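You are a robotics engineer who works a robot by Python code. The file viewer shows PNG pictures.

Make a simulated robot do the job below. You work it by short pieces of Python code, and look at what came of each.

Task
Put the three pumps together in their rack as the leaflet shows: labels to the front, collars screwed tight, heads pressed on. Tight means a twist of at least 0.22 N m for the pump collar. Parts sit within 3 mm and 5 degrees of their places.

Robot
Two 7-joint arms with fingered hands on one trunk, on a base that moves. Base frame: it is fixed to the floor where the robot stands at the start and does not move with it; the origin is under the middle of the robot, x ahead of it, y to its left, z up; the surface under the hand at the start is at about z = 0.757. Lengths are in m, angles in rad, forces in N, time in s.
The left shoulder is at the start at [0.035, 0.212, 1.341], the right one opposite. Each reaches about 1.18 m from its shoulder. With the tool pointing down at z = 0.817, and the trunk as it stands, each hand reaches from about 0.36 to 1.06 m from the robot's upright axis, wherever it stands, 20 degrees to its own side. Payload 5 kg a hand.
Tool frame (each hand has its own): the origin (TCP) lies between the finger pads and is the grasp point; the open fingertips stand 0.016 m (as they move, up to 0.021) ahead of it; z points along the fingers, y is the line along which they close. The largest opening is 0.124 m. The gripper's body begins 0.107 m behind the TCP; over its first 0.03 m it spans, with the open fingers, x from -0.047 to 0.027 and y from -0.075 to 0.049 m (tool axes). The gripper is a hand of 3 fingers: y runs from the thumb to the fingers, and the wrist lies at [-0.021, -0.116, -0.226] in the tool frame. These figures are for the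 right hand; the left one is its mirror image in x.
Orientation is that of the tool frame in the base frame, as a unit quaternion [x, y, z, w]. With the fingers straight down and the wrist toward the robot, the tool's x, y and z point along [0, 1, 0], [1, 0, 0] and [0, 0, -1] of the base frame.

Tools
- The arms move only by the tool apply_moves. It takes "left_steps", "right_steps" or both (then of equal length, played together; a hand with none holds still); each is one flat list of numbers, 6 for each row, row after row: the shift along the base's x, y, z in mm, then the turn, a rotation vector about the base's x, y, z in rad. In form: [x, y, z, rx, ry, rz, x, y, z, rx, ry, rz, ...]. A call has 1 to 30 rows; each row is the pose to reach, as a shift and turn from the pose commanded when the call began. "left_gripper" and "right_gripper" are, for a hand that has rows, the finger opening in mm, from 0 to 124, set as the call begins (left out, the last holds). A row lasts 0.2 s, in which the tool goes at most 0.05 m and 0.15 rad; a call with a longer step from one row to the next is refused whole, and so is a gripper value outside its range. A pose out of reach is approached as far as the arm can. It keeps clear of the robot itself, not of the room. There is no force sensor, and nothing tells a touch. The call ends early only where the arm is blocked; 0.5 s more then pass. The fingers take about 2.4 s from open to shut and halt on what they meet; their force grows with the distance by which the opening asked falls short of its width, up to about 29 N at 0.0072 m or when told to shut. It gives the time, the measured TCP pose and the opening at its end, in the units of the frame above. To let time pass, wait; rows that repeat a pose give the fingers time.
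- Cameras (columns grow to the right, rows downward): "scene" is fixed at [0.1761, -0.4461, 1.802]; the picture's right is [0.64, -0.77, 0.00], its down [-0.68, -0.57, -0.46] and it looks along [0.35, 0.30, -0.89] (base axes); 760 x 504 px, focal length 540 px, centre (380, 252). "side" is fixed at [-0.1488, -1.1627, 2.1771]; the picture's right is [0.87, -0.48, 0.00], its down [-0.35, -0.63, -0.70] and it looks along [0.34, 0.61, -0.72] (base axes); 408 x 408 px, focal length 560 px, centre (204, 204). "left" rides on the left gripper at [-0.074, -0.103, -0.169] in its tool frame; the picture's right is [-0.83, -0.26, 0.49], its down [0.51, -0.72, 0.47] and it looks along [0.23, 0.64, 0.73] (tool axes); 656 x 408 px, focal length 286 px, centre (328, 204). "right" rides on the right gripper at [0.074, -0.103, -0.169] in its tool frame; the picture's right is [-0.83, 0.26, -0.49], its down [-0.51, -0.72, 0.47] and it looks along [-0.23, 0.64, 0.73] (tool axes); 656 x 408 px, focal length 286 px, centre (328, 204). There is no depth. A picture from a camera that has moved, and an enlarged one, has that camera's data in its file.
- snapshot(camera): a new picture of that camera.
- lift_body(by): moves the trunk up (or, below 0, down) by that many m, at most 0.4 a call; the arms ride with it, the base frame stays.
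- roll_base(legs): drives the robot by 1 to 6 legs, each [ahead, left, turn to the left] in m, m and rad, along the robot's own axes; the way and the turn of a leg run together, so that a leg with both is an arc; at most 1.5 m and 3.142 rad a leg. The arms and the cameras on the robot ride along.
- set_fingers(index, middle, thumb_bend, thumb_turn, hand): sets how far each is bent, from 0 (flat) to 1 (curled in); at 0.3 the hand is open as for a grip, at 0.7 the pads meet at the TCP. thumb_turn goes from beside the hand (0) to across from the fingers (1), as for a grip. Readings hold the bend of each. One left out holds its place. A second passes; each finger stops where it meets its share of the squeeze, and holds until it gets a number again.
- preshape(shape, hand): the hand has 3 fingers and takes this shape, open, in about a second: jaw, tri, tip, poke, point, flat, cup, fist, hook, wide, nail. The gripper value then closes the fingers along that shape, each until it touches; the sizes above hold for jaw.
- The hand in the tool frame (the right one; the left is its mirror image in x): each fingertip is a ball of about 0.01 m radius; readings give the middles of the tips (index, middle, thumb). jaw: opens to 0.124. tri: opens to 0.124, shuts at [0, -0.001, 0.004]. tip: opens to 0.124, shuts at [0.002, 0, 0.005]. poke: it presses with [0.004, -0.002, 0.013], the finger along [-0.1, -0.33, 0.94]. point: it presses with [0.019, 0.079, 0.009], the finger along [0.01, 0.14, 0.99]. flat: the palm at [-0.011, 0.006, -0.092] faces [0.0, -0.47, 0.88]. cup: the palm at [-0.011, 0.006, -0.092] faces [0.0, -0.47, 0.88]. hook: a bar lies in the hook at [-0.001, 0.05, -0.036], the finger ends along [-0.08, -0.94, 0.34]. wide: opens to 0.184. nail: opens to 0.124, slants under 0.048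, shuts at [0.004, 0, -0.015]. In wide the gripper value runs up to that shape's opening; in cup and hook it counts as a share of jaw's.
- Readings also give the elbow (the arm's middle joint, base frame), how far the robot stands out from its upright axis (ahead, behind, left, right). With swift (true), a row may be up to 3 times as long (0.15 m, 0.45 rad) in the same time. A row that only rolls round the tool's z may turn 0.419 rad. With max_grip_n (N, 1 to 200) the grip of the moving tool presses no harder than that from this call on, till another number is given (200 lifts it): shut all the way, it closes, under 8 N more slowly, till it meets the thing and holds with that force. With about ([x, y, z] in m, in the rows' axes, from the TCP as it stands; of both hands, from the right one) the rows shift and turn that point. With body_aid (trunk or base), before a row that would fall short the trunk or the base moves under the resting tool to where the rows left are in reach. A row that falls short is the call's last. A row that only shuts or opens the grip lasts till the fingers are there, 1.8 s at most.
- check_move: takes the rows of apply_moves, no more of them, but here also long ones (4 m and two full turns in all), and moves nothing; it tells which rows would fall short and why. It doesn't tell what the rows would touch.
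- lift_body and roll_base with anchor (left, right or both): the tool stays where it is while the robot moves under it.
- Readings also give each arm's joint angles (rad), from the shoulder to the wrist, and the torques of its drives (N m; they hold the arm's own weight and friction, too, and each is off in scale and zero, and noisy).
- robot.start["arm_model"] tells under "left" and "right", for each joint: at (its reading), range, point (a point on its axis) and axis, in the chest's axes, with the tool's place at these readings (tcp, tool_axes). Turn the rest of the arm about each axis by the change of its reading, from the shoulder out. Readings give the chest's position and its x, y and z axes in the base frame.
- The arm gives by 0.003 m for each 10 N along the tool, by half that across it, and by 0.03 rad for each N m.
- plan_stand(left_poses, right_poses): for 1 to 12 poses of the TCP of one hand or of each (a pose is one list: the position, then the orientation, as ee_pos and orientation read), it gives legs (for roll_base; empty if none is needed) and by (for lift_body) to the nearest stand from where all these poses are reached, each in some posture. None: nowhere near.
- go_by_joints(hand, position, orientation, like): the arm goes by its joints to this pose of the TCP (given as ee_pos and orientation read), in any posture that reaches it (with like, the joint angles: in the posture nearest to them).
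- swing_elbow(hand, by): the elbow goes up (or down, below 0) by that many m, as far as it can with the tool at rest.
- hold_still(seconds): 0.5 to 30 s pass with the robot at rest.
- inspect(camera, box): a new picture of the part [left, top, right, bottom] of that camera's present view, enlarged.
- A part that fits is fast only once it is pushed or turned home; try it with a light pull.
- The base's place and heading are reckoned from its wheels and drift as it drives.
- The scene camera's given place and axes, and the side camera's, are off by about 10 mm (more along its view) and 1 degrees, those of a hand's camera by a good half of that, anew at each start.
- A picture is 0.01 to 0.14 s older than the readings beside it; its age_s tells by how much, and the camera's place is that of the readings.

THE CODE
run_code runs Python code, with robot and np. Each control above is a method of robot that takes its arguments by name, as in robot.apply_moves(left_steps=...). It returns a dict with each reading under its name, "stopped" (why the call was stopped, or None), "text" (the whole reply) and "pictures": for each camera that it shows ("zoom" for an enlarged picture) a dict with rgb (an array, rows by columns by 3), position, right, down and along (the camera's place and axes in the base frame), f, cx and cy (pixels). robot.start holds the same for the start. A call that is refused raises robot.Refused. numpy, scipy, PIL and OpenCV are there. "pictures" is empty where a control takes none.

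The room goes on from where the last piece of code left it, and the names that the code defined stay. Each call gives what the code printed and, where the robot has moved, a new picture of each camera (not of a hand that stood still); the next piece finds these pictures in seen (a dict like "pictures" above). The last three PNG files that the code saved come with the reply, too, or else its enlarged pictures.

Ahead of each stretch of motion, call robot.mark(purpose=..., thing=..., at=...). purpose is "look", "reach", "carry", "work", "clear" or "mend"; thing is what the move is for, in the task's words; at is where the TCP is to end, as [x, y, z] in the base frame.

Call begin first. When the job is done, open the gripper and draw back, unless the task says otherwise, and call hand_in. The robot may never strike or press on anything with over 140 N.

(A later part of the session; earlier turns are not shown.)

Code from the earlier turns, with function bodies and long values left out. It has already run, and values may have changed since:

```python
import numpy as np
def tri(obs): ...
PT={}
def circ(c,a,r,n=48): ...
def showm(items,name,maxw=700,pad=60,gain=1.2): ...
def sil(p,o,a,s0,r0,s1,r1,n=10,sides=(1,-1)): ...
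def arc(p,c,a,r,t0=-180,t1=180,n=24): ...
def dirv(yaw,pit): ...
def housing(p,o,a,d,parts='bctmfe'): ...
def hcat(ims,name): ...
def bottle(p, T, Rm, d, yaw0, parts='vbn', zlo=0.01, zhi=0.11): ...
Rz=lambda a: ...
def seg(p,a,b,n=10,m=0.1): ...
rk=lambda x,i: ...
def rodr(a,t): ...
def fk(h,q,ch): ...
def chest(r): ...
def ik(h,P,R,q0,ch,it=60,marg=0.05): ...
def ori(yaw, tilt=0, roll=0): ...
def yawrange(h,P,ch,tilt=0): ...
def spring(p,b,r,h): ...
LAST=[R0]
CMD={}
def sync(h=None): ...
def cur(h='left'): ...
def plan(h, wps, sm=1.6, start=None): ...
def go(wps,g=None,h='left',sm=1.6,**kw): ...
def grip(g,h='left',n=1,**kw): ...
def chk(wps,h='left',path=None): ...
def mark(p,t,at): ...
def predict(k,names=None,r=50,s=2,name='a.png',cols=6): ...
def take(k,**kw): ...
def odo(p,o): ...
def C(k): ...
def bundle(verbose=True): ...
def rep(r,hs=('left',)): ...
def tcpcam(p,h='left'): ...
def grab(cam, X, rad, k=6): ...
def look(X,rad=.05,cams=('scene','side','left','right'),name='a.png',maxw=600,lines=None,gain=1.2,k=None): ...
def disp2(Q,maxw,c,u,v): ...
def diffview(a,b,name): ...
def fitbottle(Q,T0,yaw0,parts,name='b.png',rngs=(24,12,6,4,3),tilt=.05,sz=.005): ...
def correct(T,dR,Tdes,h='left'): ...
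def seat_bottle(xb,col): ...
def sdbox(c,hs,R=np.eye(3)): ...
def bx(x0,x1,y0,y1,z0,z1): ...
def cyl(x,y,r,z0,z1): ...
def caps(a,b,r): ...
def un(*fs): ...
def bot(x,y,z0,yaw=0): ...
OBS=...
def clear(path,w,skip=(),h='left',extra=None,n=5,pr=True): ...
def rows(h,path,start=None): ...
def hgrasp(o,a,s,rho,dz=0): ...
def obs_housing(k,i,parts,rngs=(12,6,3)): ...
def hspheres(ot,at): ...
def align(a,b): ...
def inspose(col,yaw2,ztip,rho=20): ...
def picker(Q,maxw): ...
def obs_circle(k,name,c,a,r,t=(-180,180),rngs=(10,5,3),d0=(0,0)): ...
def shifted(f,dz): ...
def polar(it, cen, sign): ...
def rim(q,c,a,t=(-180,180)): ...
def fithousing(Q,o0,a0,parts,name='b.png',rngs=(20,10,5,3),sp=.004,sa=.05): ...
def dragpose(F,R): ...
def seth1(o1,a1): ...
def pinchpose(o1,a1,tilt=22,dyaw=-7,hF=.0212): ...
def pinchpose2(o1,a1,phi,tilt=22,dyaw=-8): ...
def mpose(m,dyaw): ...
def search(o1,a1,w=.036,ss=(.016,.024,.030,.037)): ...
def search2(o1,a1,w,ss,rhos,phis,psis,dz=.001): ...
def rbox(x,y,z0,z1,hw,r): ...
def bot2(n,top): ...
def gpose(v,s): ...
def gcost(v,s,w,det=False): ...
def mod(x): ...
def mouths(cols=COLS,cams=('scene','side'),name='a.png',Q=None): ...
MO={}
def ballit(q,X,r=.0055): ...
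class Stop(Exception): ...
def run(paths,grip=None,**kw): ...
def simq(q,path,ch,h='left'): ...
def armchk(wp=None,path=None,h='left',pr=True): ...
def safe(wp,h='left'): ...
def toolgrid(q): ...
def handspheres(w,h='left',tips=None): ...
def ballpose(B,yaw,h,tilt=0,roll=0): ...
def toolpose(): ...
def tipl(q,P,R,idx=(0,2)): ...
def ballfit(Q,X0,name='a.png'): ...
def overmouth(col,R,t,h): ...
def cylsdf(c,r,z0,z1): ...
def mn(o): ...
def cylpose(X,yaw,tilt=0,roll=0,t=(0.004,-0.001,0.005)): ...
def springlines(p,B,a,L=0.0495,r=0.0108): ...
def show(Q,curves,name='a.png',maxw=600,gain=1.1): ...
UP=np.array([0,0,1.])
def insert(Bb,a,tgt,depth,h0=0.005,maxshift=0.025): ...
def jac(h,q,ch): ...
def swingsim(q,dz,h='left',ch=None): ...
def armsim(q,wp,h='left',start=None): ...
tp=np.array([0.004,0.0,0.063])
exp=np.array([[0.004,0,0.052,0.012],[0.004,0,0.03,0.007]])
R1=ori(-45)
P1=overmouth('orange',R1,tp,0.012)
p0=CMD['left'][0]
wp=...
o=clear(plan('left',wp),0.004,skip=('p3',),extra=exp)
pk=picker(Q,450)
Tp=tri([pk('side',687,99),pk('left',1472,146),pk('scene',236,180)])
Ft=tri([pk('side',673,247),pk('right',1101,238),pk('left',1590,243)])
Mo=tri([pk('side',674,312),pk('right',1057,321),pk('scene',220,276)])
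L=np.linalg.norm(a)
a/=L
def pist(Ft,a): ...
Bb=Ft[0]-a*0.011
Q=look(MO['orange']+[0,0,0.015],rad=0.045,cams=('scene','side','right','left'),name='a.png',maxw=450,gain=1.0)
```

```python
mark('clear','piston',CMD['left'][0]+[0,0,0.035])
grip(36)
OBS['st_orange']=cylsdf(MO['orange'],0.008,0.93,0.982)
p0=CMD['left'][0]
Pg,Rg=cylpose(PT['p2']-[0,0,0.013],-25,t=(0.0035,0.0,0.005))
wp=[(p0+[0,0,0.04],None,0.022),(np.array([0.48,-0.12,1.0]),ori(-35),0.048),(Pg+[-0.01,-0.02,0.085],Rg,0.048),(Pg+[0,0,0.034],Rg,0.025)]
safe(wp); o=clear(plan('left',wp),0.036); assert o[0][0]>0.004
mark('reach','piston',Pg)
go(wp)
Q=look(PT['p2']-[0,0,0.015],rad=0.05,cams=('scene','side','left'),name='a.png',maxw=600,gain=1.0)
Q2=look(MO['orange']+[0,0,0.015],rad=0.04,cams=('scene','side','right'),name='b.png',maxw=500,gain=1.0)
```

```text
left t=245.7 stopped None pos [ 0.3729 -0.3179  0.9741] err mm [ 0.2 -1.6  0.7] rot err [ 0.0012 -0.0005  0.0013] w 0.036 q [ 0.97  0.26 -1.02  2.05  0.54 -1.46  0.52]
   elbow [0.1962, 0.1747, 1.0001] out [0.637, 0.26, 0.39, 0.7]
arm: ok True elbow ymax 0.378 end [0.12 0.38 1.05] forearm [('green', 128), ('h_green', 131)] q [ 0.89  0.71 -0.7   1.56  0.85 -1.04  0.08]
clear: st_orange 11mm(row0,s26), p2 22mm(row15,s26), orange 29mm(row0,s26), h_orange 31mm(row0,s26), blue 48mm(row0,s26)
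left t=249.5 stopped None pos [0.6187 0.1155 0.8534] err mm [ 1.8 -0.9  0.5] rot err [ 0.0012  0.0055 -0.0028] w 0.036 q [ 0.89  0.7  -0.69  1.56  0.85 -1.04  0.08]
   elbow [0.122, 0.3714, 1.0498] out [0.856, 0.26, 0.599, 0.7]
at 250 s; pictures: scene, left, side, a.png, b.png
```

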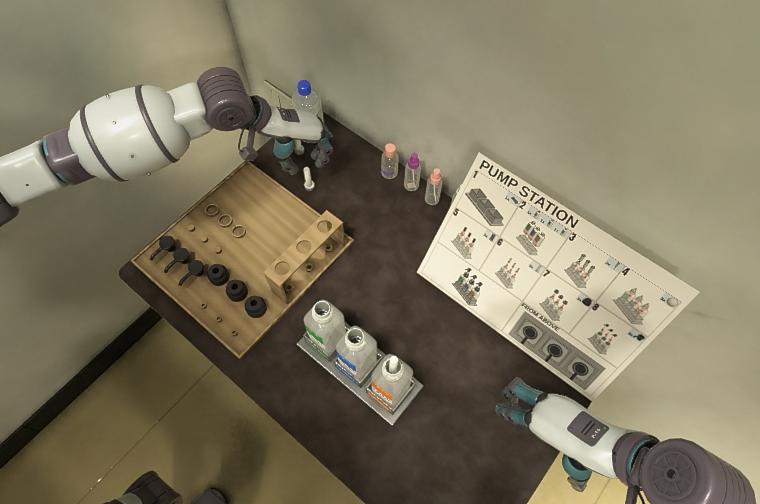

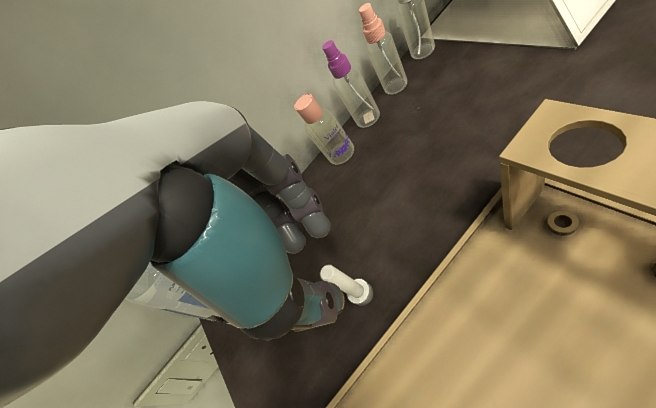

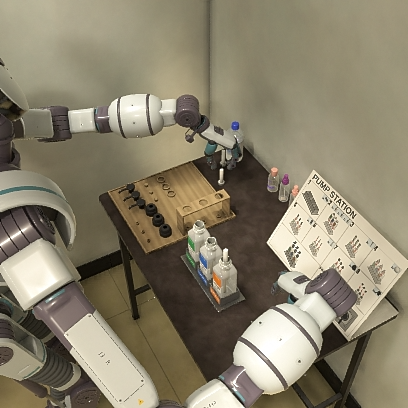

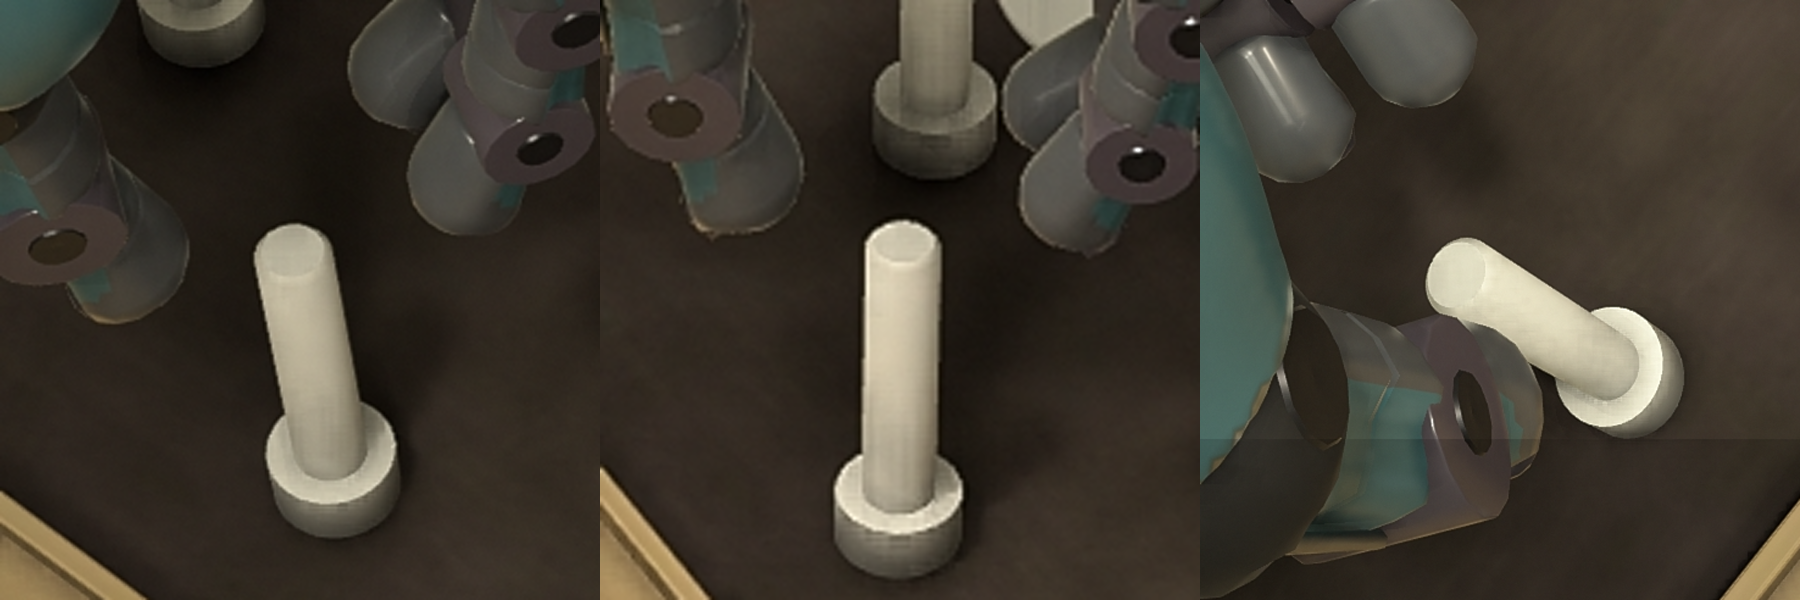

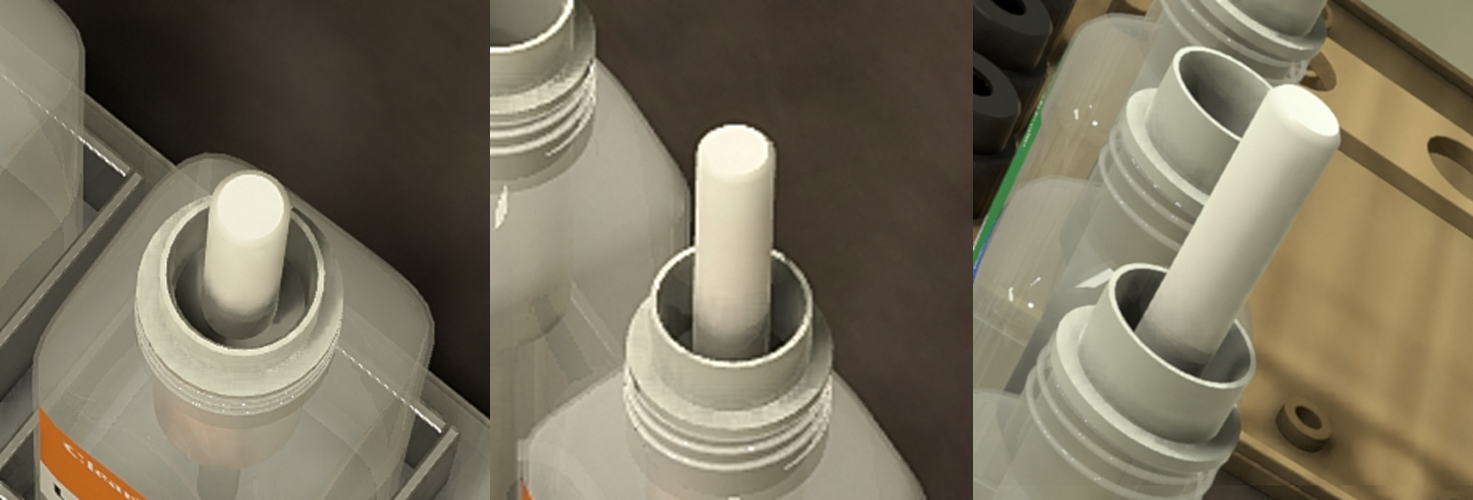

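```python
p=picker(Q2,500); st=tri([p('scene',251,205),p('side',735,150),p('right',1303,110)]); print('stem top orange',st)
pk=picker(Q,600)
t=tri([pk('scene',294,250),pk('side',903,242),pk('left',1457,275)]); print(t,PT['p2'])
Pg,Rg=cylpose(np.r_[t[0][:2],0.814],-25,t=(0.003,0.0,0.005))
go([(Pg,Rg,0.012)])
grip(0,max_grip_n=6)
print(LAST[0]['left_fingertips'])
f=np.array(LAST[0]['left_fingertips']); assert f[0,1]-f[2,1]>0.0205
R1=ori(-40)
P1=overmouth('blue',R1,tp,0.012)
p0=CMD['left'][0]
wp=[(p0+[0,0,0.012],None,0.012),(p0+[0,0,0.05],None,0.03),(np.array([0.57,0.06,0.96]),None,0.04),(np.array([0.45,-0.12,1.035]),ori(-35),0.045),(P1+[0.012,0.02,0.02],R1,0.04),(P1,R1,0.02)]
safe(wp)
o=clear(plan('left',wp),0.004,skip=('p2','table'),extra=exp); assert o[0][0]>0.006
mark('carry','piston (to blue bottle housing)',P1-[0,0,0.04])
go(wp); del OBS['p2']
print(LAST[0]['left_fingertips'])
Q=look(MO['blue']+[0,0,0.036],rad=0.055,cams=('scene','side','right','left'),name='a.png',maxw=450,gain=1.0)
```

```text
stem top orange (array([ 0.3753, -0.3151,  0.9784]), [np.float64(0.00040994946861752044), np.float64(0.00019347117020772247), np.float64(0.00022046086873096814)])
(array([0.6185, 0.1197, 0.8269]), [np.float64(0.00028736793206045336), np.float64(0.00023304181373643473), np.float64(0.0003164038095564781)]) [0.6183 0.1196 0.8269]
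left t=250.8 stopped None pos [0.6189 0.1167 0.8181] err mm [ 1.7 -0.2 -0.9] rot err [-0.0005  0.0044 -0.0028] w 0.036 q [ 0.87  0.68 -0.7   1.51  0.84 -0.99  0.05]
   elbow [0.1185, 0.3622, 1.0426] out [0.857, 0.26, 0.591, 0.7]
left t=252.8 stopped None pos [0.619  0.1171 0.8184] err mm [ 1.8  0.2 -0.6] rot err [ 0.0012  0.0055 -0.0028] w 0.0035 q [ 0.87  0.68 -0.7   1.51  0.84 -0.99  0.05]
   elbow [0.1185, 0.3622, 1.0426] out [0.842, 0.26, 0.591, 0.7]
[[-0.0066, 0.0091, 0.0051], [0.0163, 0.0069, 0.0053], [0.0002, -0.0142, 0.0022]]
arm: ok True elbow ymax 0.382 end [0.2  0.23 1.02] forearm [('water', 153), ('hd1', 154)] q [ 1.01  0.36 -0.96  2.17  0.59 -1.6   0.57]
clear: blue 10mm(row16,s59), h_blue 11mm(row16,s59), rim 32mm(row0,s59), tray 32mm(row0,s59), green 38mm(row13,s59)
left t=256.7 stopped None pos [ 0.372  -0.2387  1.0123] err mm [-0.2 -0.2 -0.7] rot err [ 0.0008 -0.0018 -0.0035] w 0.0029 q [ 1.01  0.37 -0.96  2.17  0.59 -1.6   0.58]
   elbow [0.203, 0.2241, 1.0213] out [0.638, 0.26, 0.442, 0.7]
[[-0.0076, 0.0081, 0.0032], [0.0163, 0.0069, 0.0053], [-0.0002, -0.0139, 0.0036]]
at 257 s; pictures: scene, left, side, a.png
```

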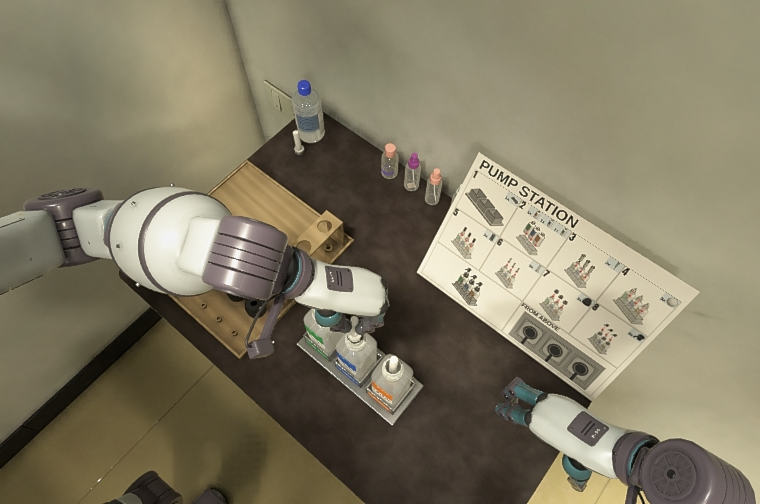

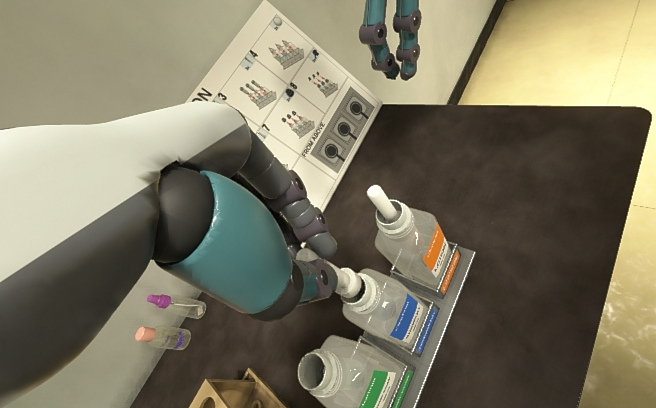

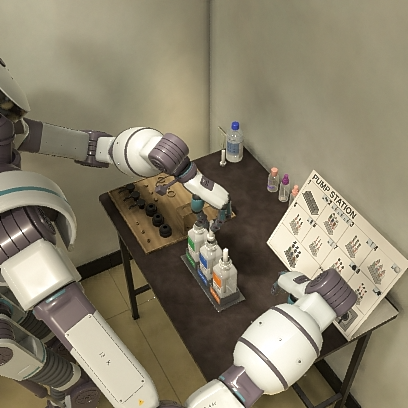

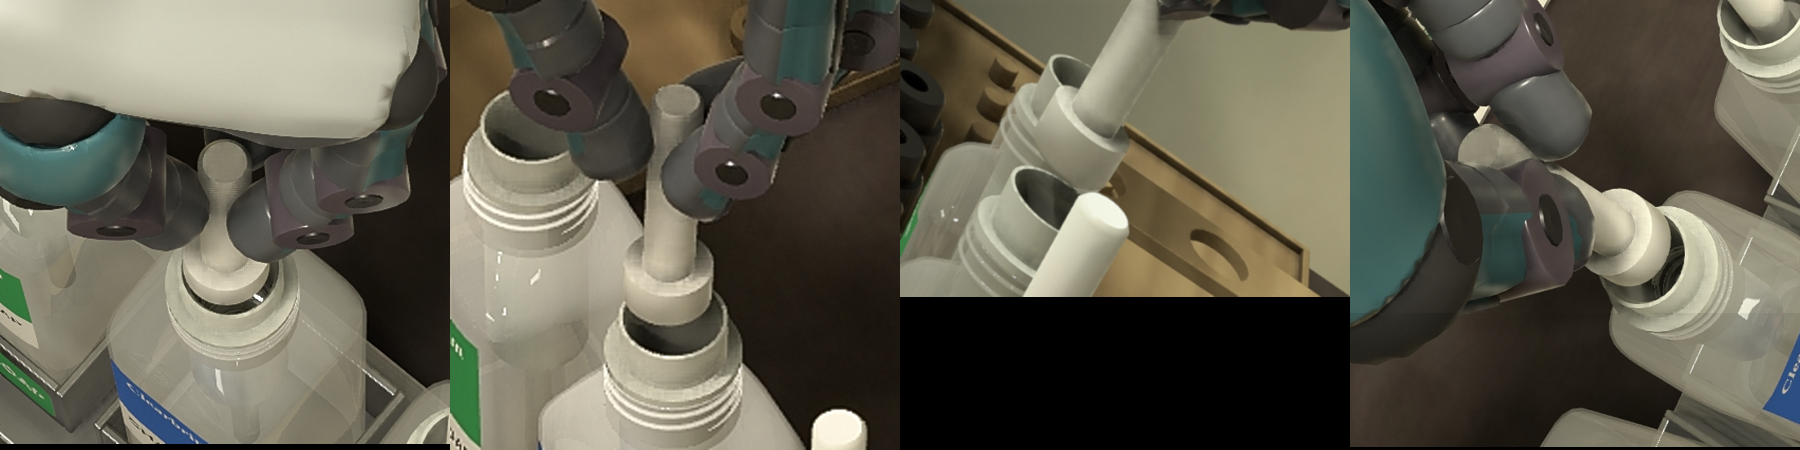

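```python
pk=picker(Q,450)
Tp=tri([pk('side',677,100),pk('left',1482,148),pk('scene',224,161)]); Ft=tri([pk('side',669,265),pk('right',1092,121),pk('left',1611,233)])
print(Tp,Ft,MO['blue']); a=Tp[0]-Ft[0]; L=np.linalg.norm(a); a/=L; print(a,L)
show(Q,pist(Ft[0],a)+[circ(MO['blue'],UP,0.0138)],maxw=470,name='b.png')
```

```text
(array([ 0.3743, -0.238 ,  1.0213]), [np.float64(0.00026680663727207996), np.float64(0.0013398660327802235), np.float64(0.0010897314279199764)]) (array([ 0.3724, -0.2376,  0.9615]), [np.float64(0.00025409527310818865), np.float64(0.00029621077997181433), np.float64(0.00029501267736566317)]) [ 0.3747 -0.2354  0.938 ]
[ 0.0321 -0.0051  0.9995] 0.05984707443677879
at 257 s; pictures: b.png
```

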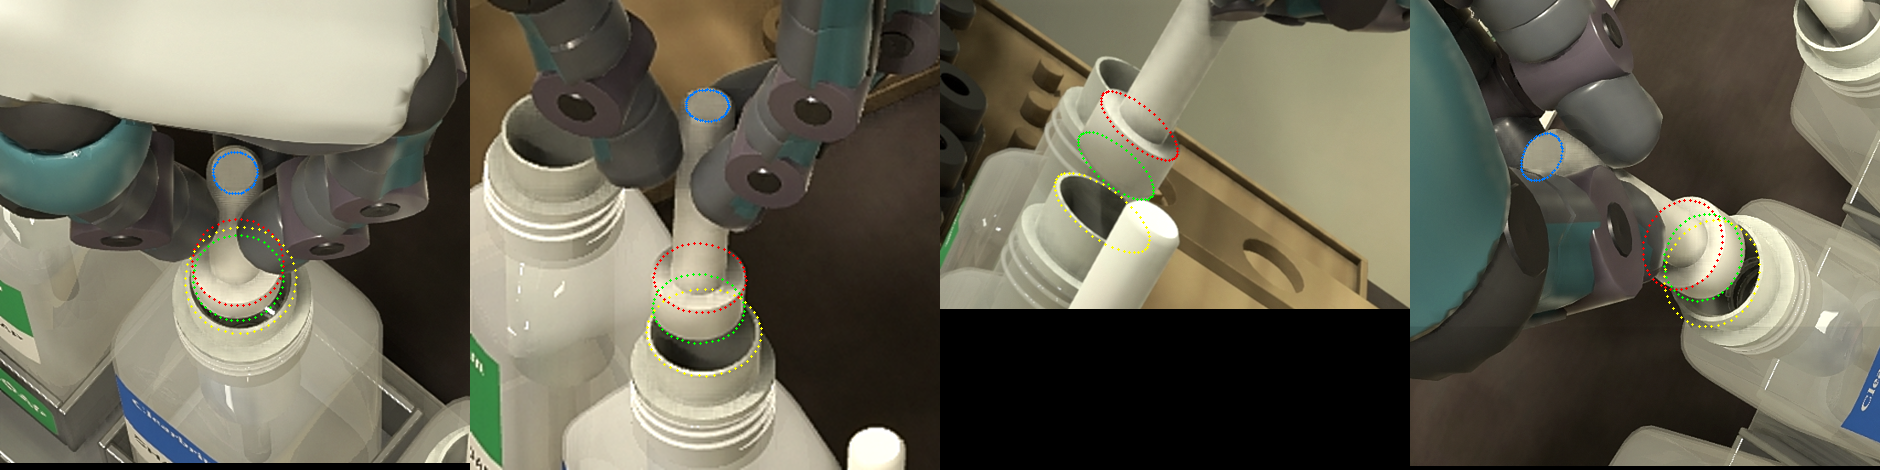

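```python
Bb=Ft[0]-a*0.011+[0.0003,0.0004,0]
insert(Bb,a,MO['blue']+[-0.0002,0.0,0],0.027,h0=0.004)
print(LAST[0]['left_fingertips'])
Q=look(MO['blue']+[0,0,0.015],rad=0.045,cams=('scene','side','right','left'),name='a.png',maxw=450,gain=1.0)
```

```text
[ 0.3724 -0.2364  1.0045] [ 0.3722 -0.2385  1.013 ] [-0.0051 -0.0321 -0.    ]
left t=258.4 stopped None pos [ 0.3734 -0.2374  0.9738] err mm [ 1.  -1.   0.3] rot err [ 0.0035  0.0026 -0.0053] w 0.0041 q [ 0.96  0.4  -1.    2.16  0.52 -1.52  0.56]
   elbow [0.1827, 0.2388, 1.0056] out [0.637, 0.26, 0.456, 0.7]
[[-0.0076, 0.0081, 0.0032], [0.0163, 0.0069, 0.0053], [-0.0014, -0.0143, 0.0014]]
at 258 s; pictures: scene, left, side, a.png
```

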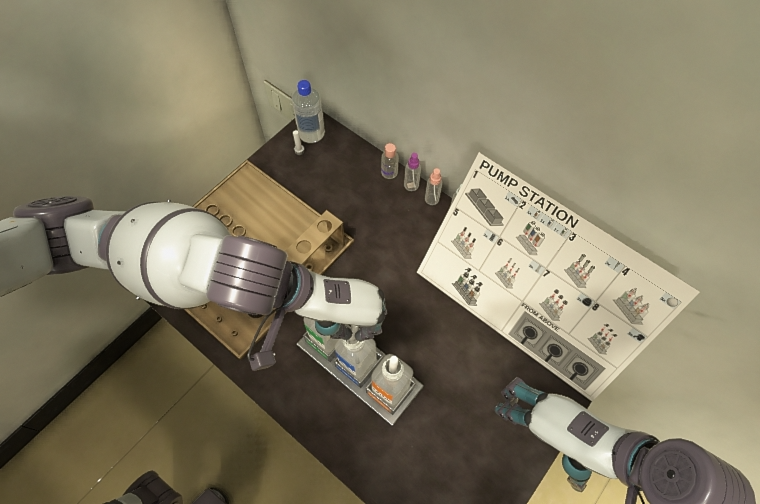

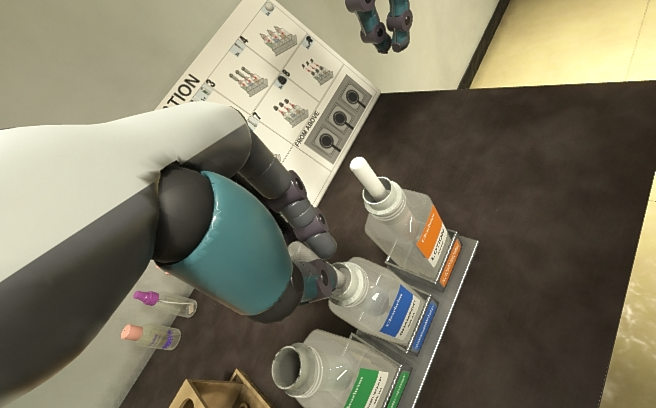

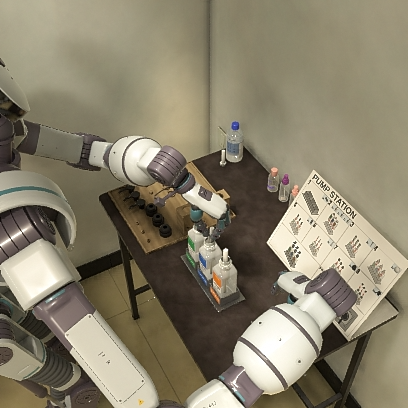

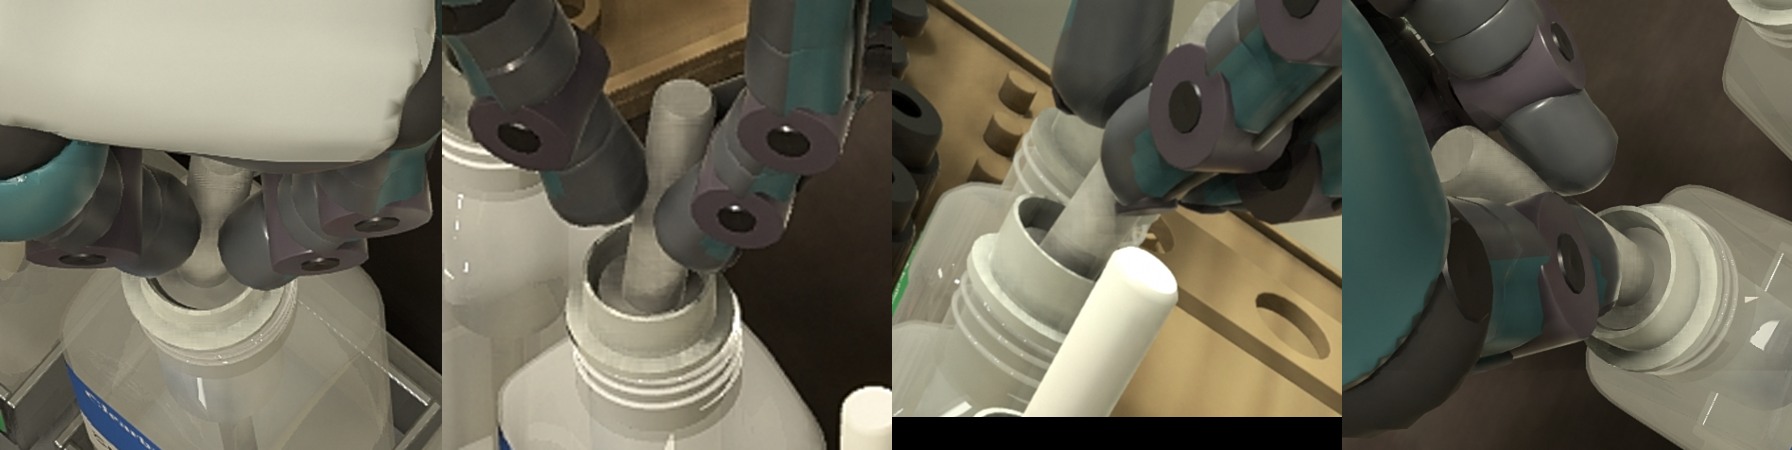

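```python
Q=look(MO['blue']+[0,0,0.01],rad=0.06,cams=('scene','side','left'),name='a.png',maxw=620,gain=1.0)
show(Q,[circ(MO['blue'],UP,0.0138)],maxw=620,name='b.png',gain=1.0)
```

```text
at 258 s; pictures: a.png, b.png
```

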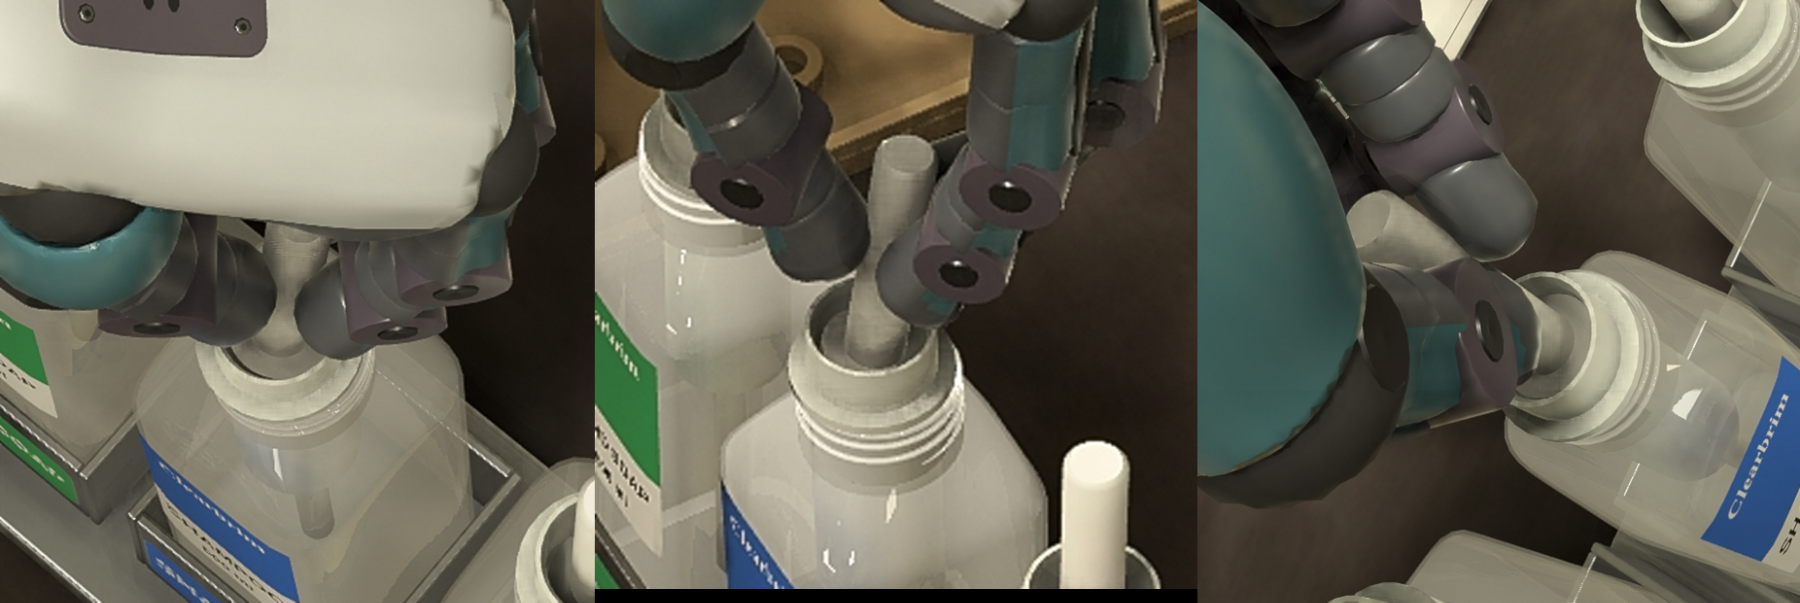

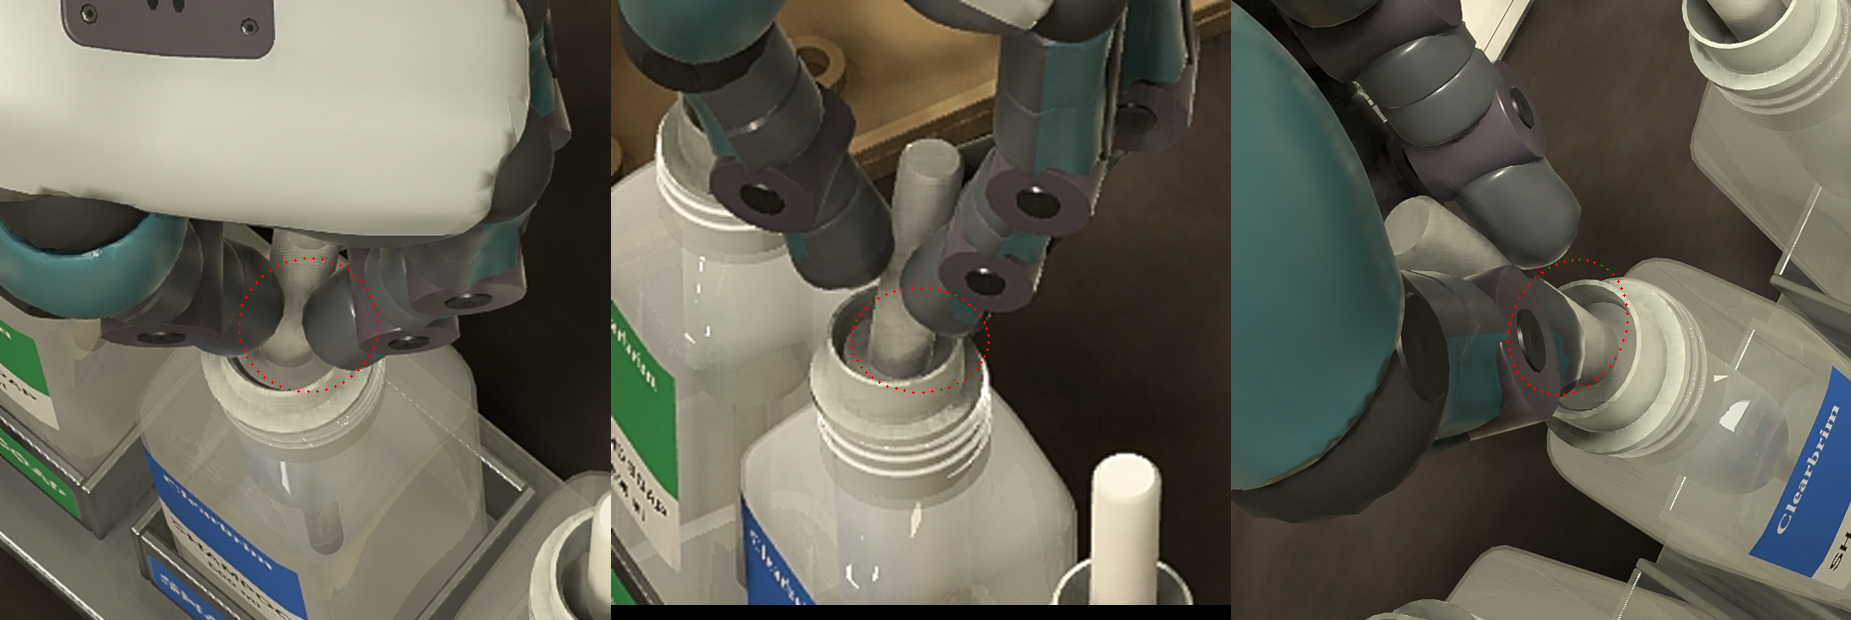

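```python
pk=picker(Q,620)
Tp=tri([pk('side',905,155),pk('left',1371,218)]); Ft=tri([pk('side',875,349),pk('left',1537,347),pk('scene',278,333)])
Mo=tri([pk('side',873,328),pk('left',1541,336),pk('scene',284,318)])
print(Tp,Ft,Mo); a=Tp[0]-Ft[0]; L=np.linalg.norm(a); a/=L; print(a,L)
Qr=look(MO['blue']+[0,0,0.01],rad=0.06,cams=('scene','side','right','left'),name='a.png',maxw=450,gain=1.0)
show(Qr,pist(Ft[0],a)+[circ(Mo[0],UP,0.0138)],maxw=470,name='b.png',gain=1.0)
print(LAST[0]['left_joint torques'])
```

```text
(array([ 0.3768, -0.2357,  0.9904]), [np.float64(0.0006812223022796467), np.float64(0.0006812223022797287)]) (array([ 0.3716, -0.2322,  0.931 ]), [np.float64(0.0004310922986126105), np.float64(0.0014008016516613324), np.float64(0.0011574591540320595)]) (array([ 0.3714, -0.2329,  0.9366]), [np.float64(0.000975532311392173), np.float64(0.0016332928821939788), np.float64(0.001201935889989102)])
[ 0.0862 -0.0584  0.9946] 0.05976274179256273
[30.12, 1.44, 9.49, 11.16, -0.9, 1.01, 0.05]
at 258 s; pictures: a.png, b.png
```

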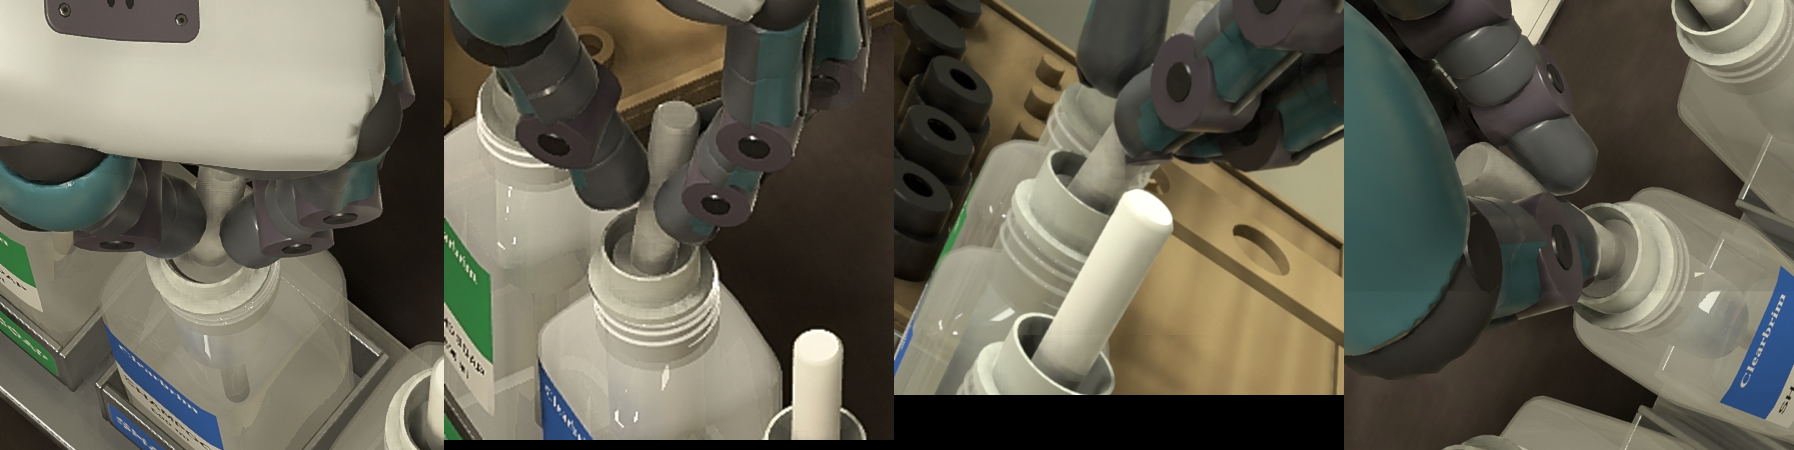

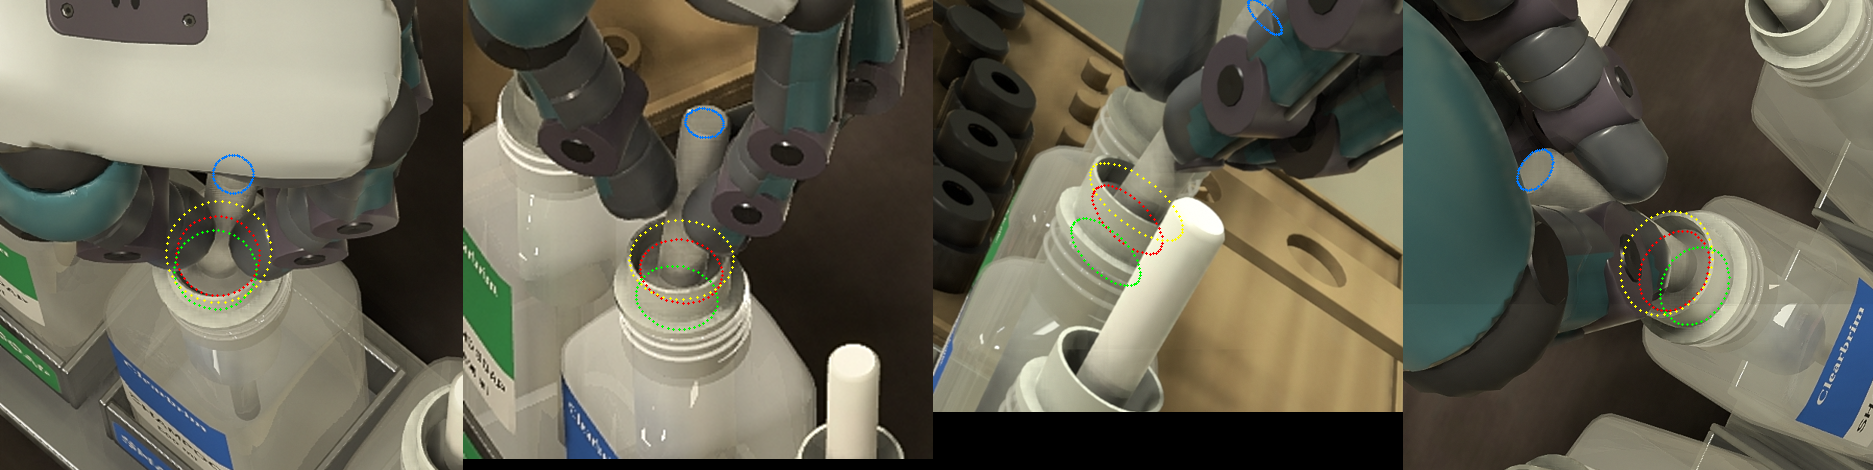

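```python
mark('mend','piston (bound in the blue housing)',CMD['left'][0])
Pn,Rn=correct(Ft[0],align(a,UP),np.array([0.3745,-0.2354,0.933]))
print(Pn-CMD['left'][0])
go([(Pn,Rn,0.002,0.03)],sm=0.8)
print(LAST[0]['left_fingertips'])
Qr=look(MO['blue']+[0,0,0.01],rad=0.06,cams=('scene','side','right','left'),name='a.png',maxw=450,gain=1.0)
show(Qr,pist(np.array([0.3745,-0.2354,0.933]),UP)+[circ(MO['blue'],UP,0.0138)],maxw=470,name='b.png',gain=1.0)
```

```text
[-0.0008 -0.0007  0.0021]
left t=259.7 stopped None pos [ 0.3724 -0.2383  0.9753] err mm [ 0.8 -1.2 -0.3] rot err [ 0.0024  0.0038 -0.0025] w 0.0034 q [ 0.92  0.43 -1.01  2.21  0.43 -1.43  0.57]
   elbow [0.1657, 0.2513, 0.9976] out [0.637, 0.26, 0.471, 0.7]
[[-0.0076, 0.0081, 0.0032], [0.0146, 0.007, 0.0051], [-0.0005, -0.0134, 0.0021]]
at 260 s; pictures: scene, left, side, a.png, b.png
```

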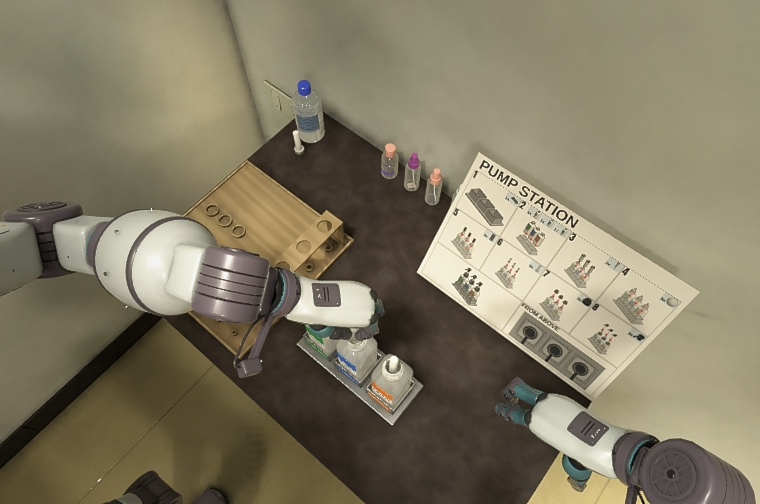

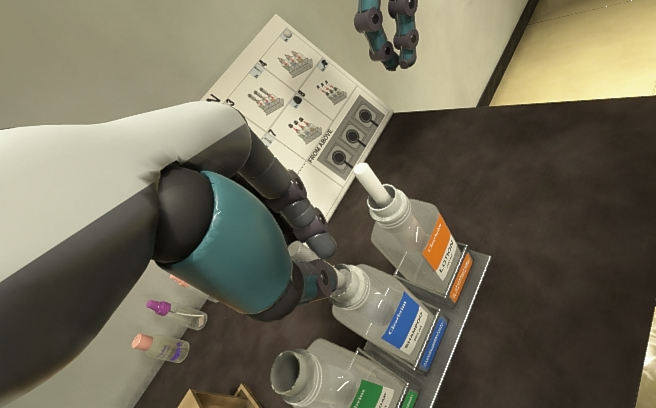

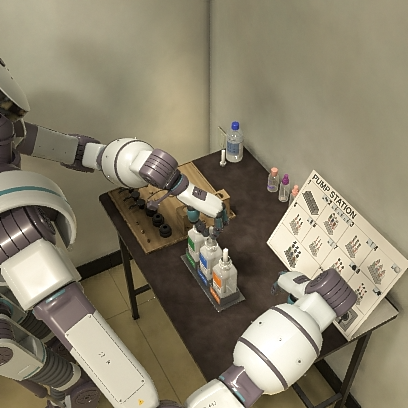

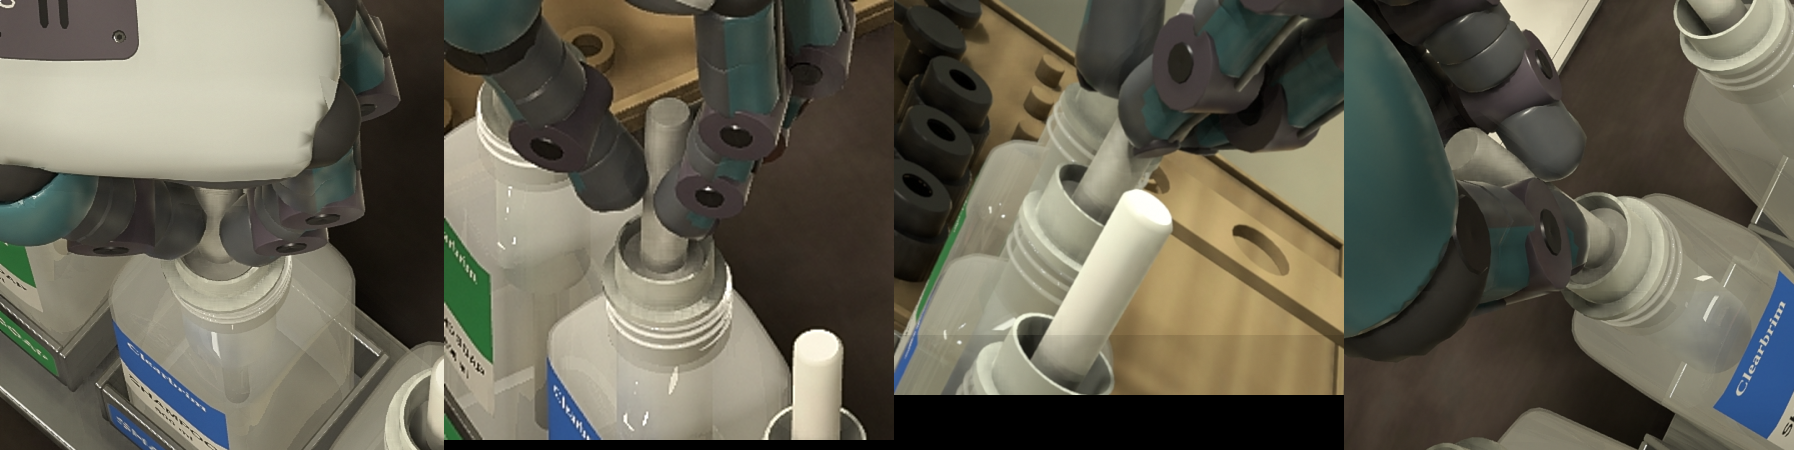

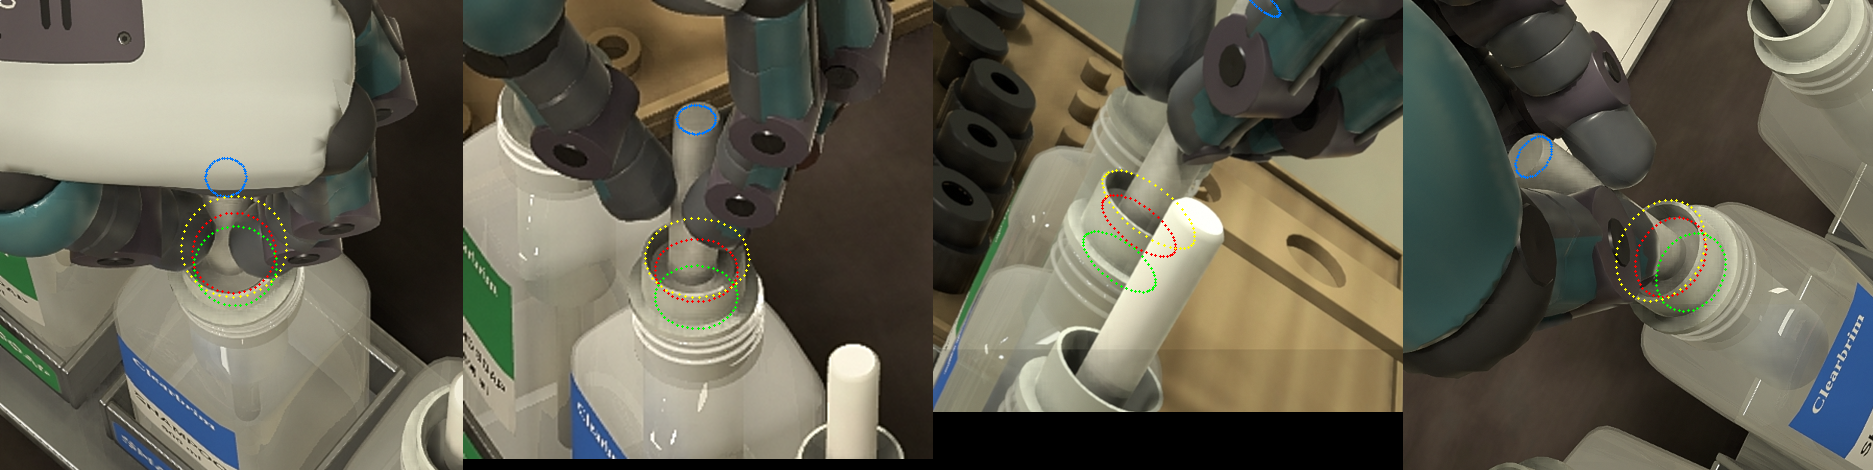

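```python
mark('carry','piston (to blue bottle housing)',CMD['left'][0]+[0,0,-0.009])
go([(CMD['left'][0]+[0.0006,0.0003,-0.009],None,0.003)],sm=0.8)
print(LAST[0]['left_fingertips'])
Qr=look(MO['blue']+[0,0,0.01],rad=0.06,cams=('scene','side','right','left'),name='a.png',maxw=450,gain=1.0)
show(Qr,pist(np.array([0.3745,-0.2354,0.924]),UP)+[circ(MO['blue'],UP,0.0138)],maxw=470,name='a.png',gain=1.0)
```

```text
left t=260.8 stopped None pos [ 0.3734 -0.2375  0.9672] err mm [ 1.2 -0.7  0.6] rot err [ 0.0034  0.0064 -0.0026] w 0.0034 q [ 0.91  0.43 -1.01  2.2   0.42 -1.42  0.57]
   elbow [0.1605, 0.2557, 0.9967] out [0.637, 0.26, 0.472, 0.7]
[[-0.0076, 0.0081, 0.0032], [0.0146, 0.007, 0.0051], [-0.0005, -0.0134, 0.0021]]
at 261 s; pictures: scene, left, side, a.png
```

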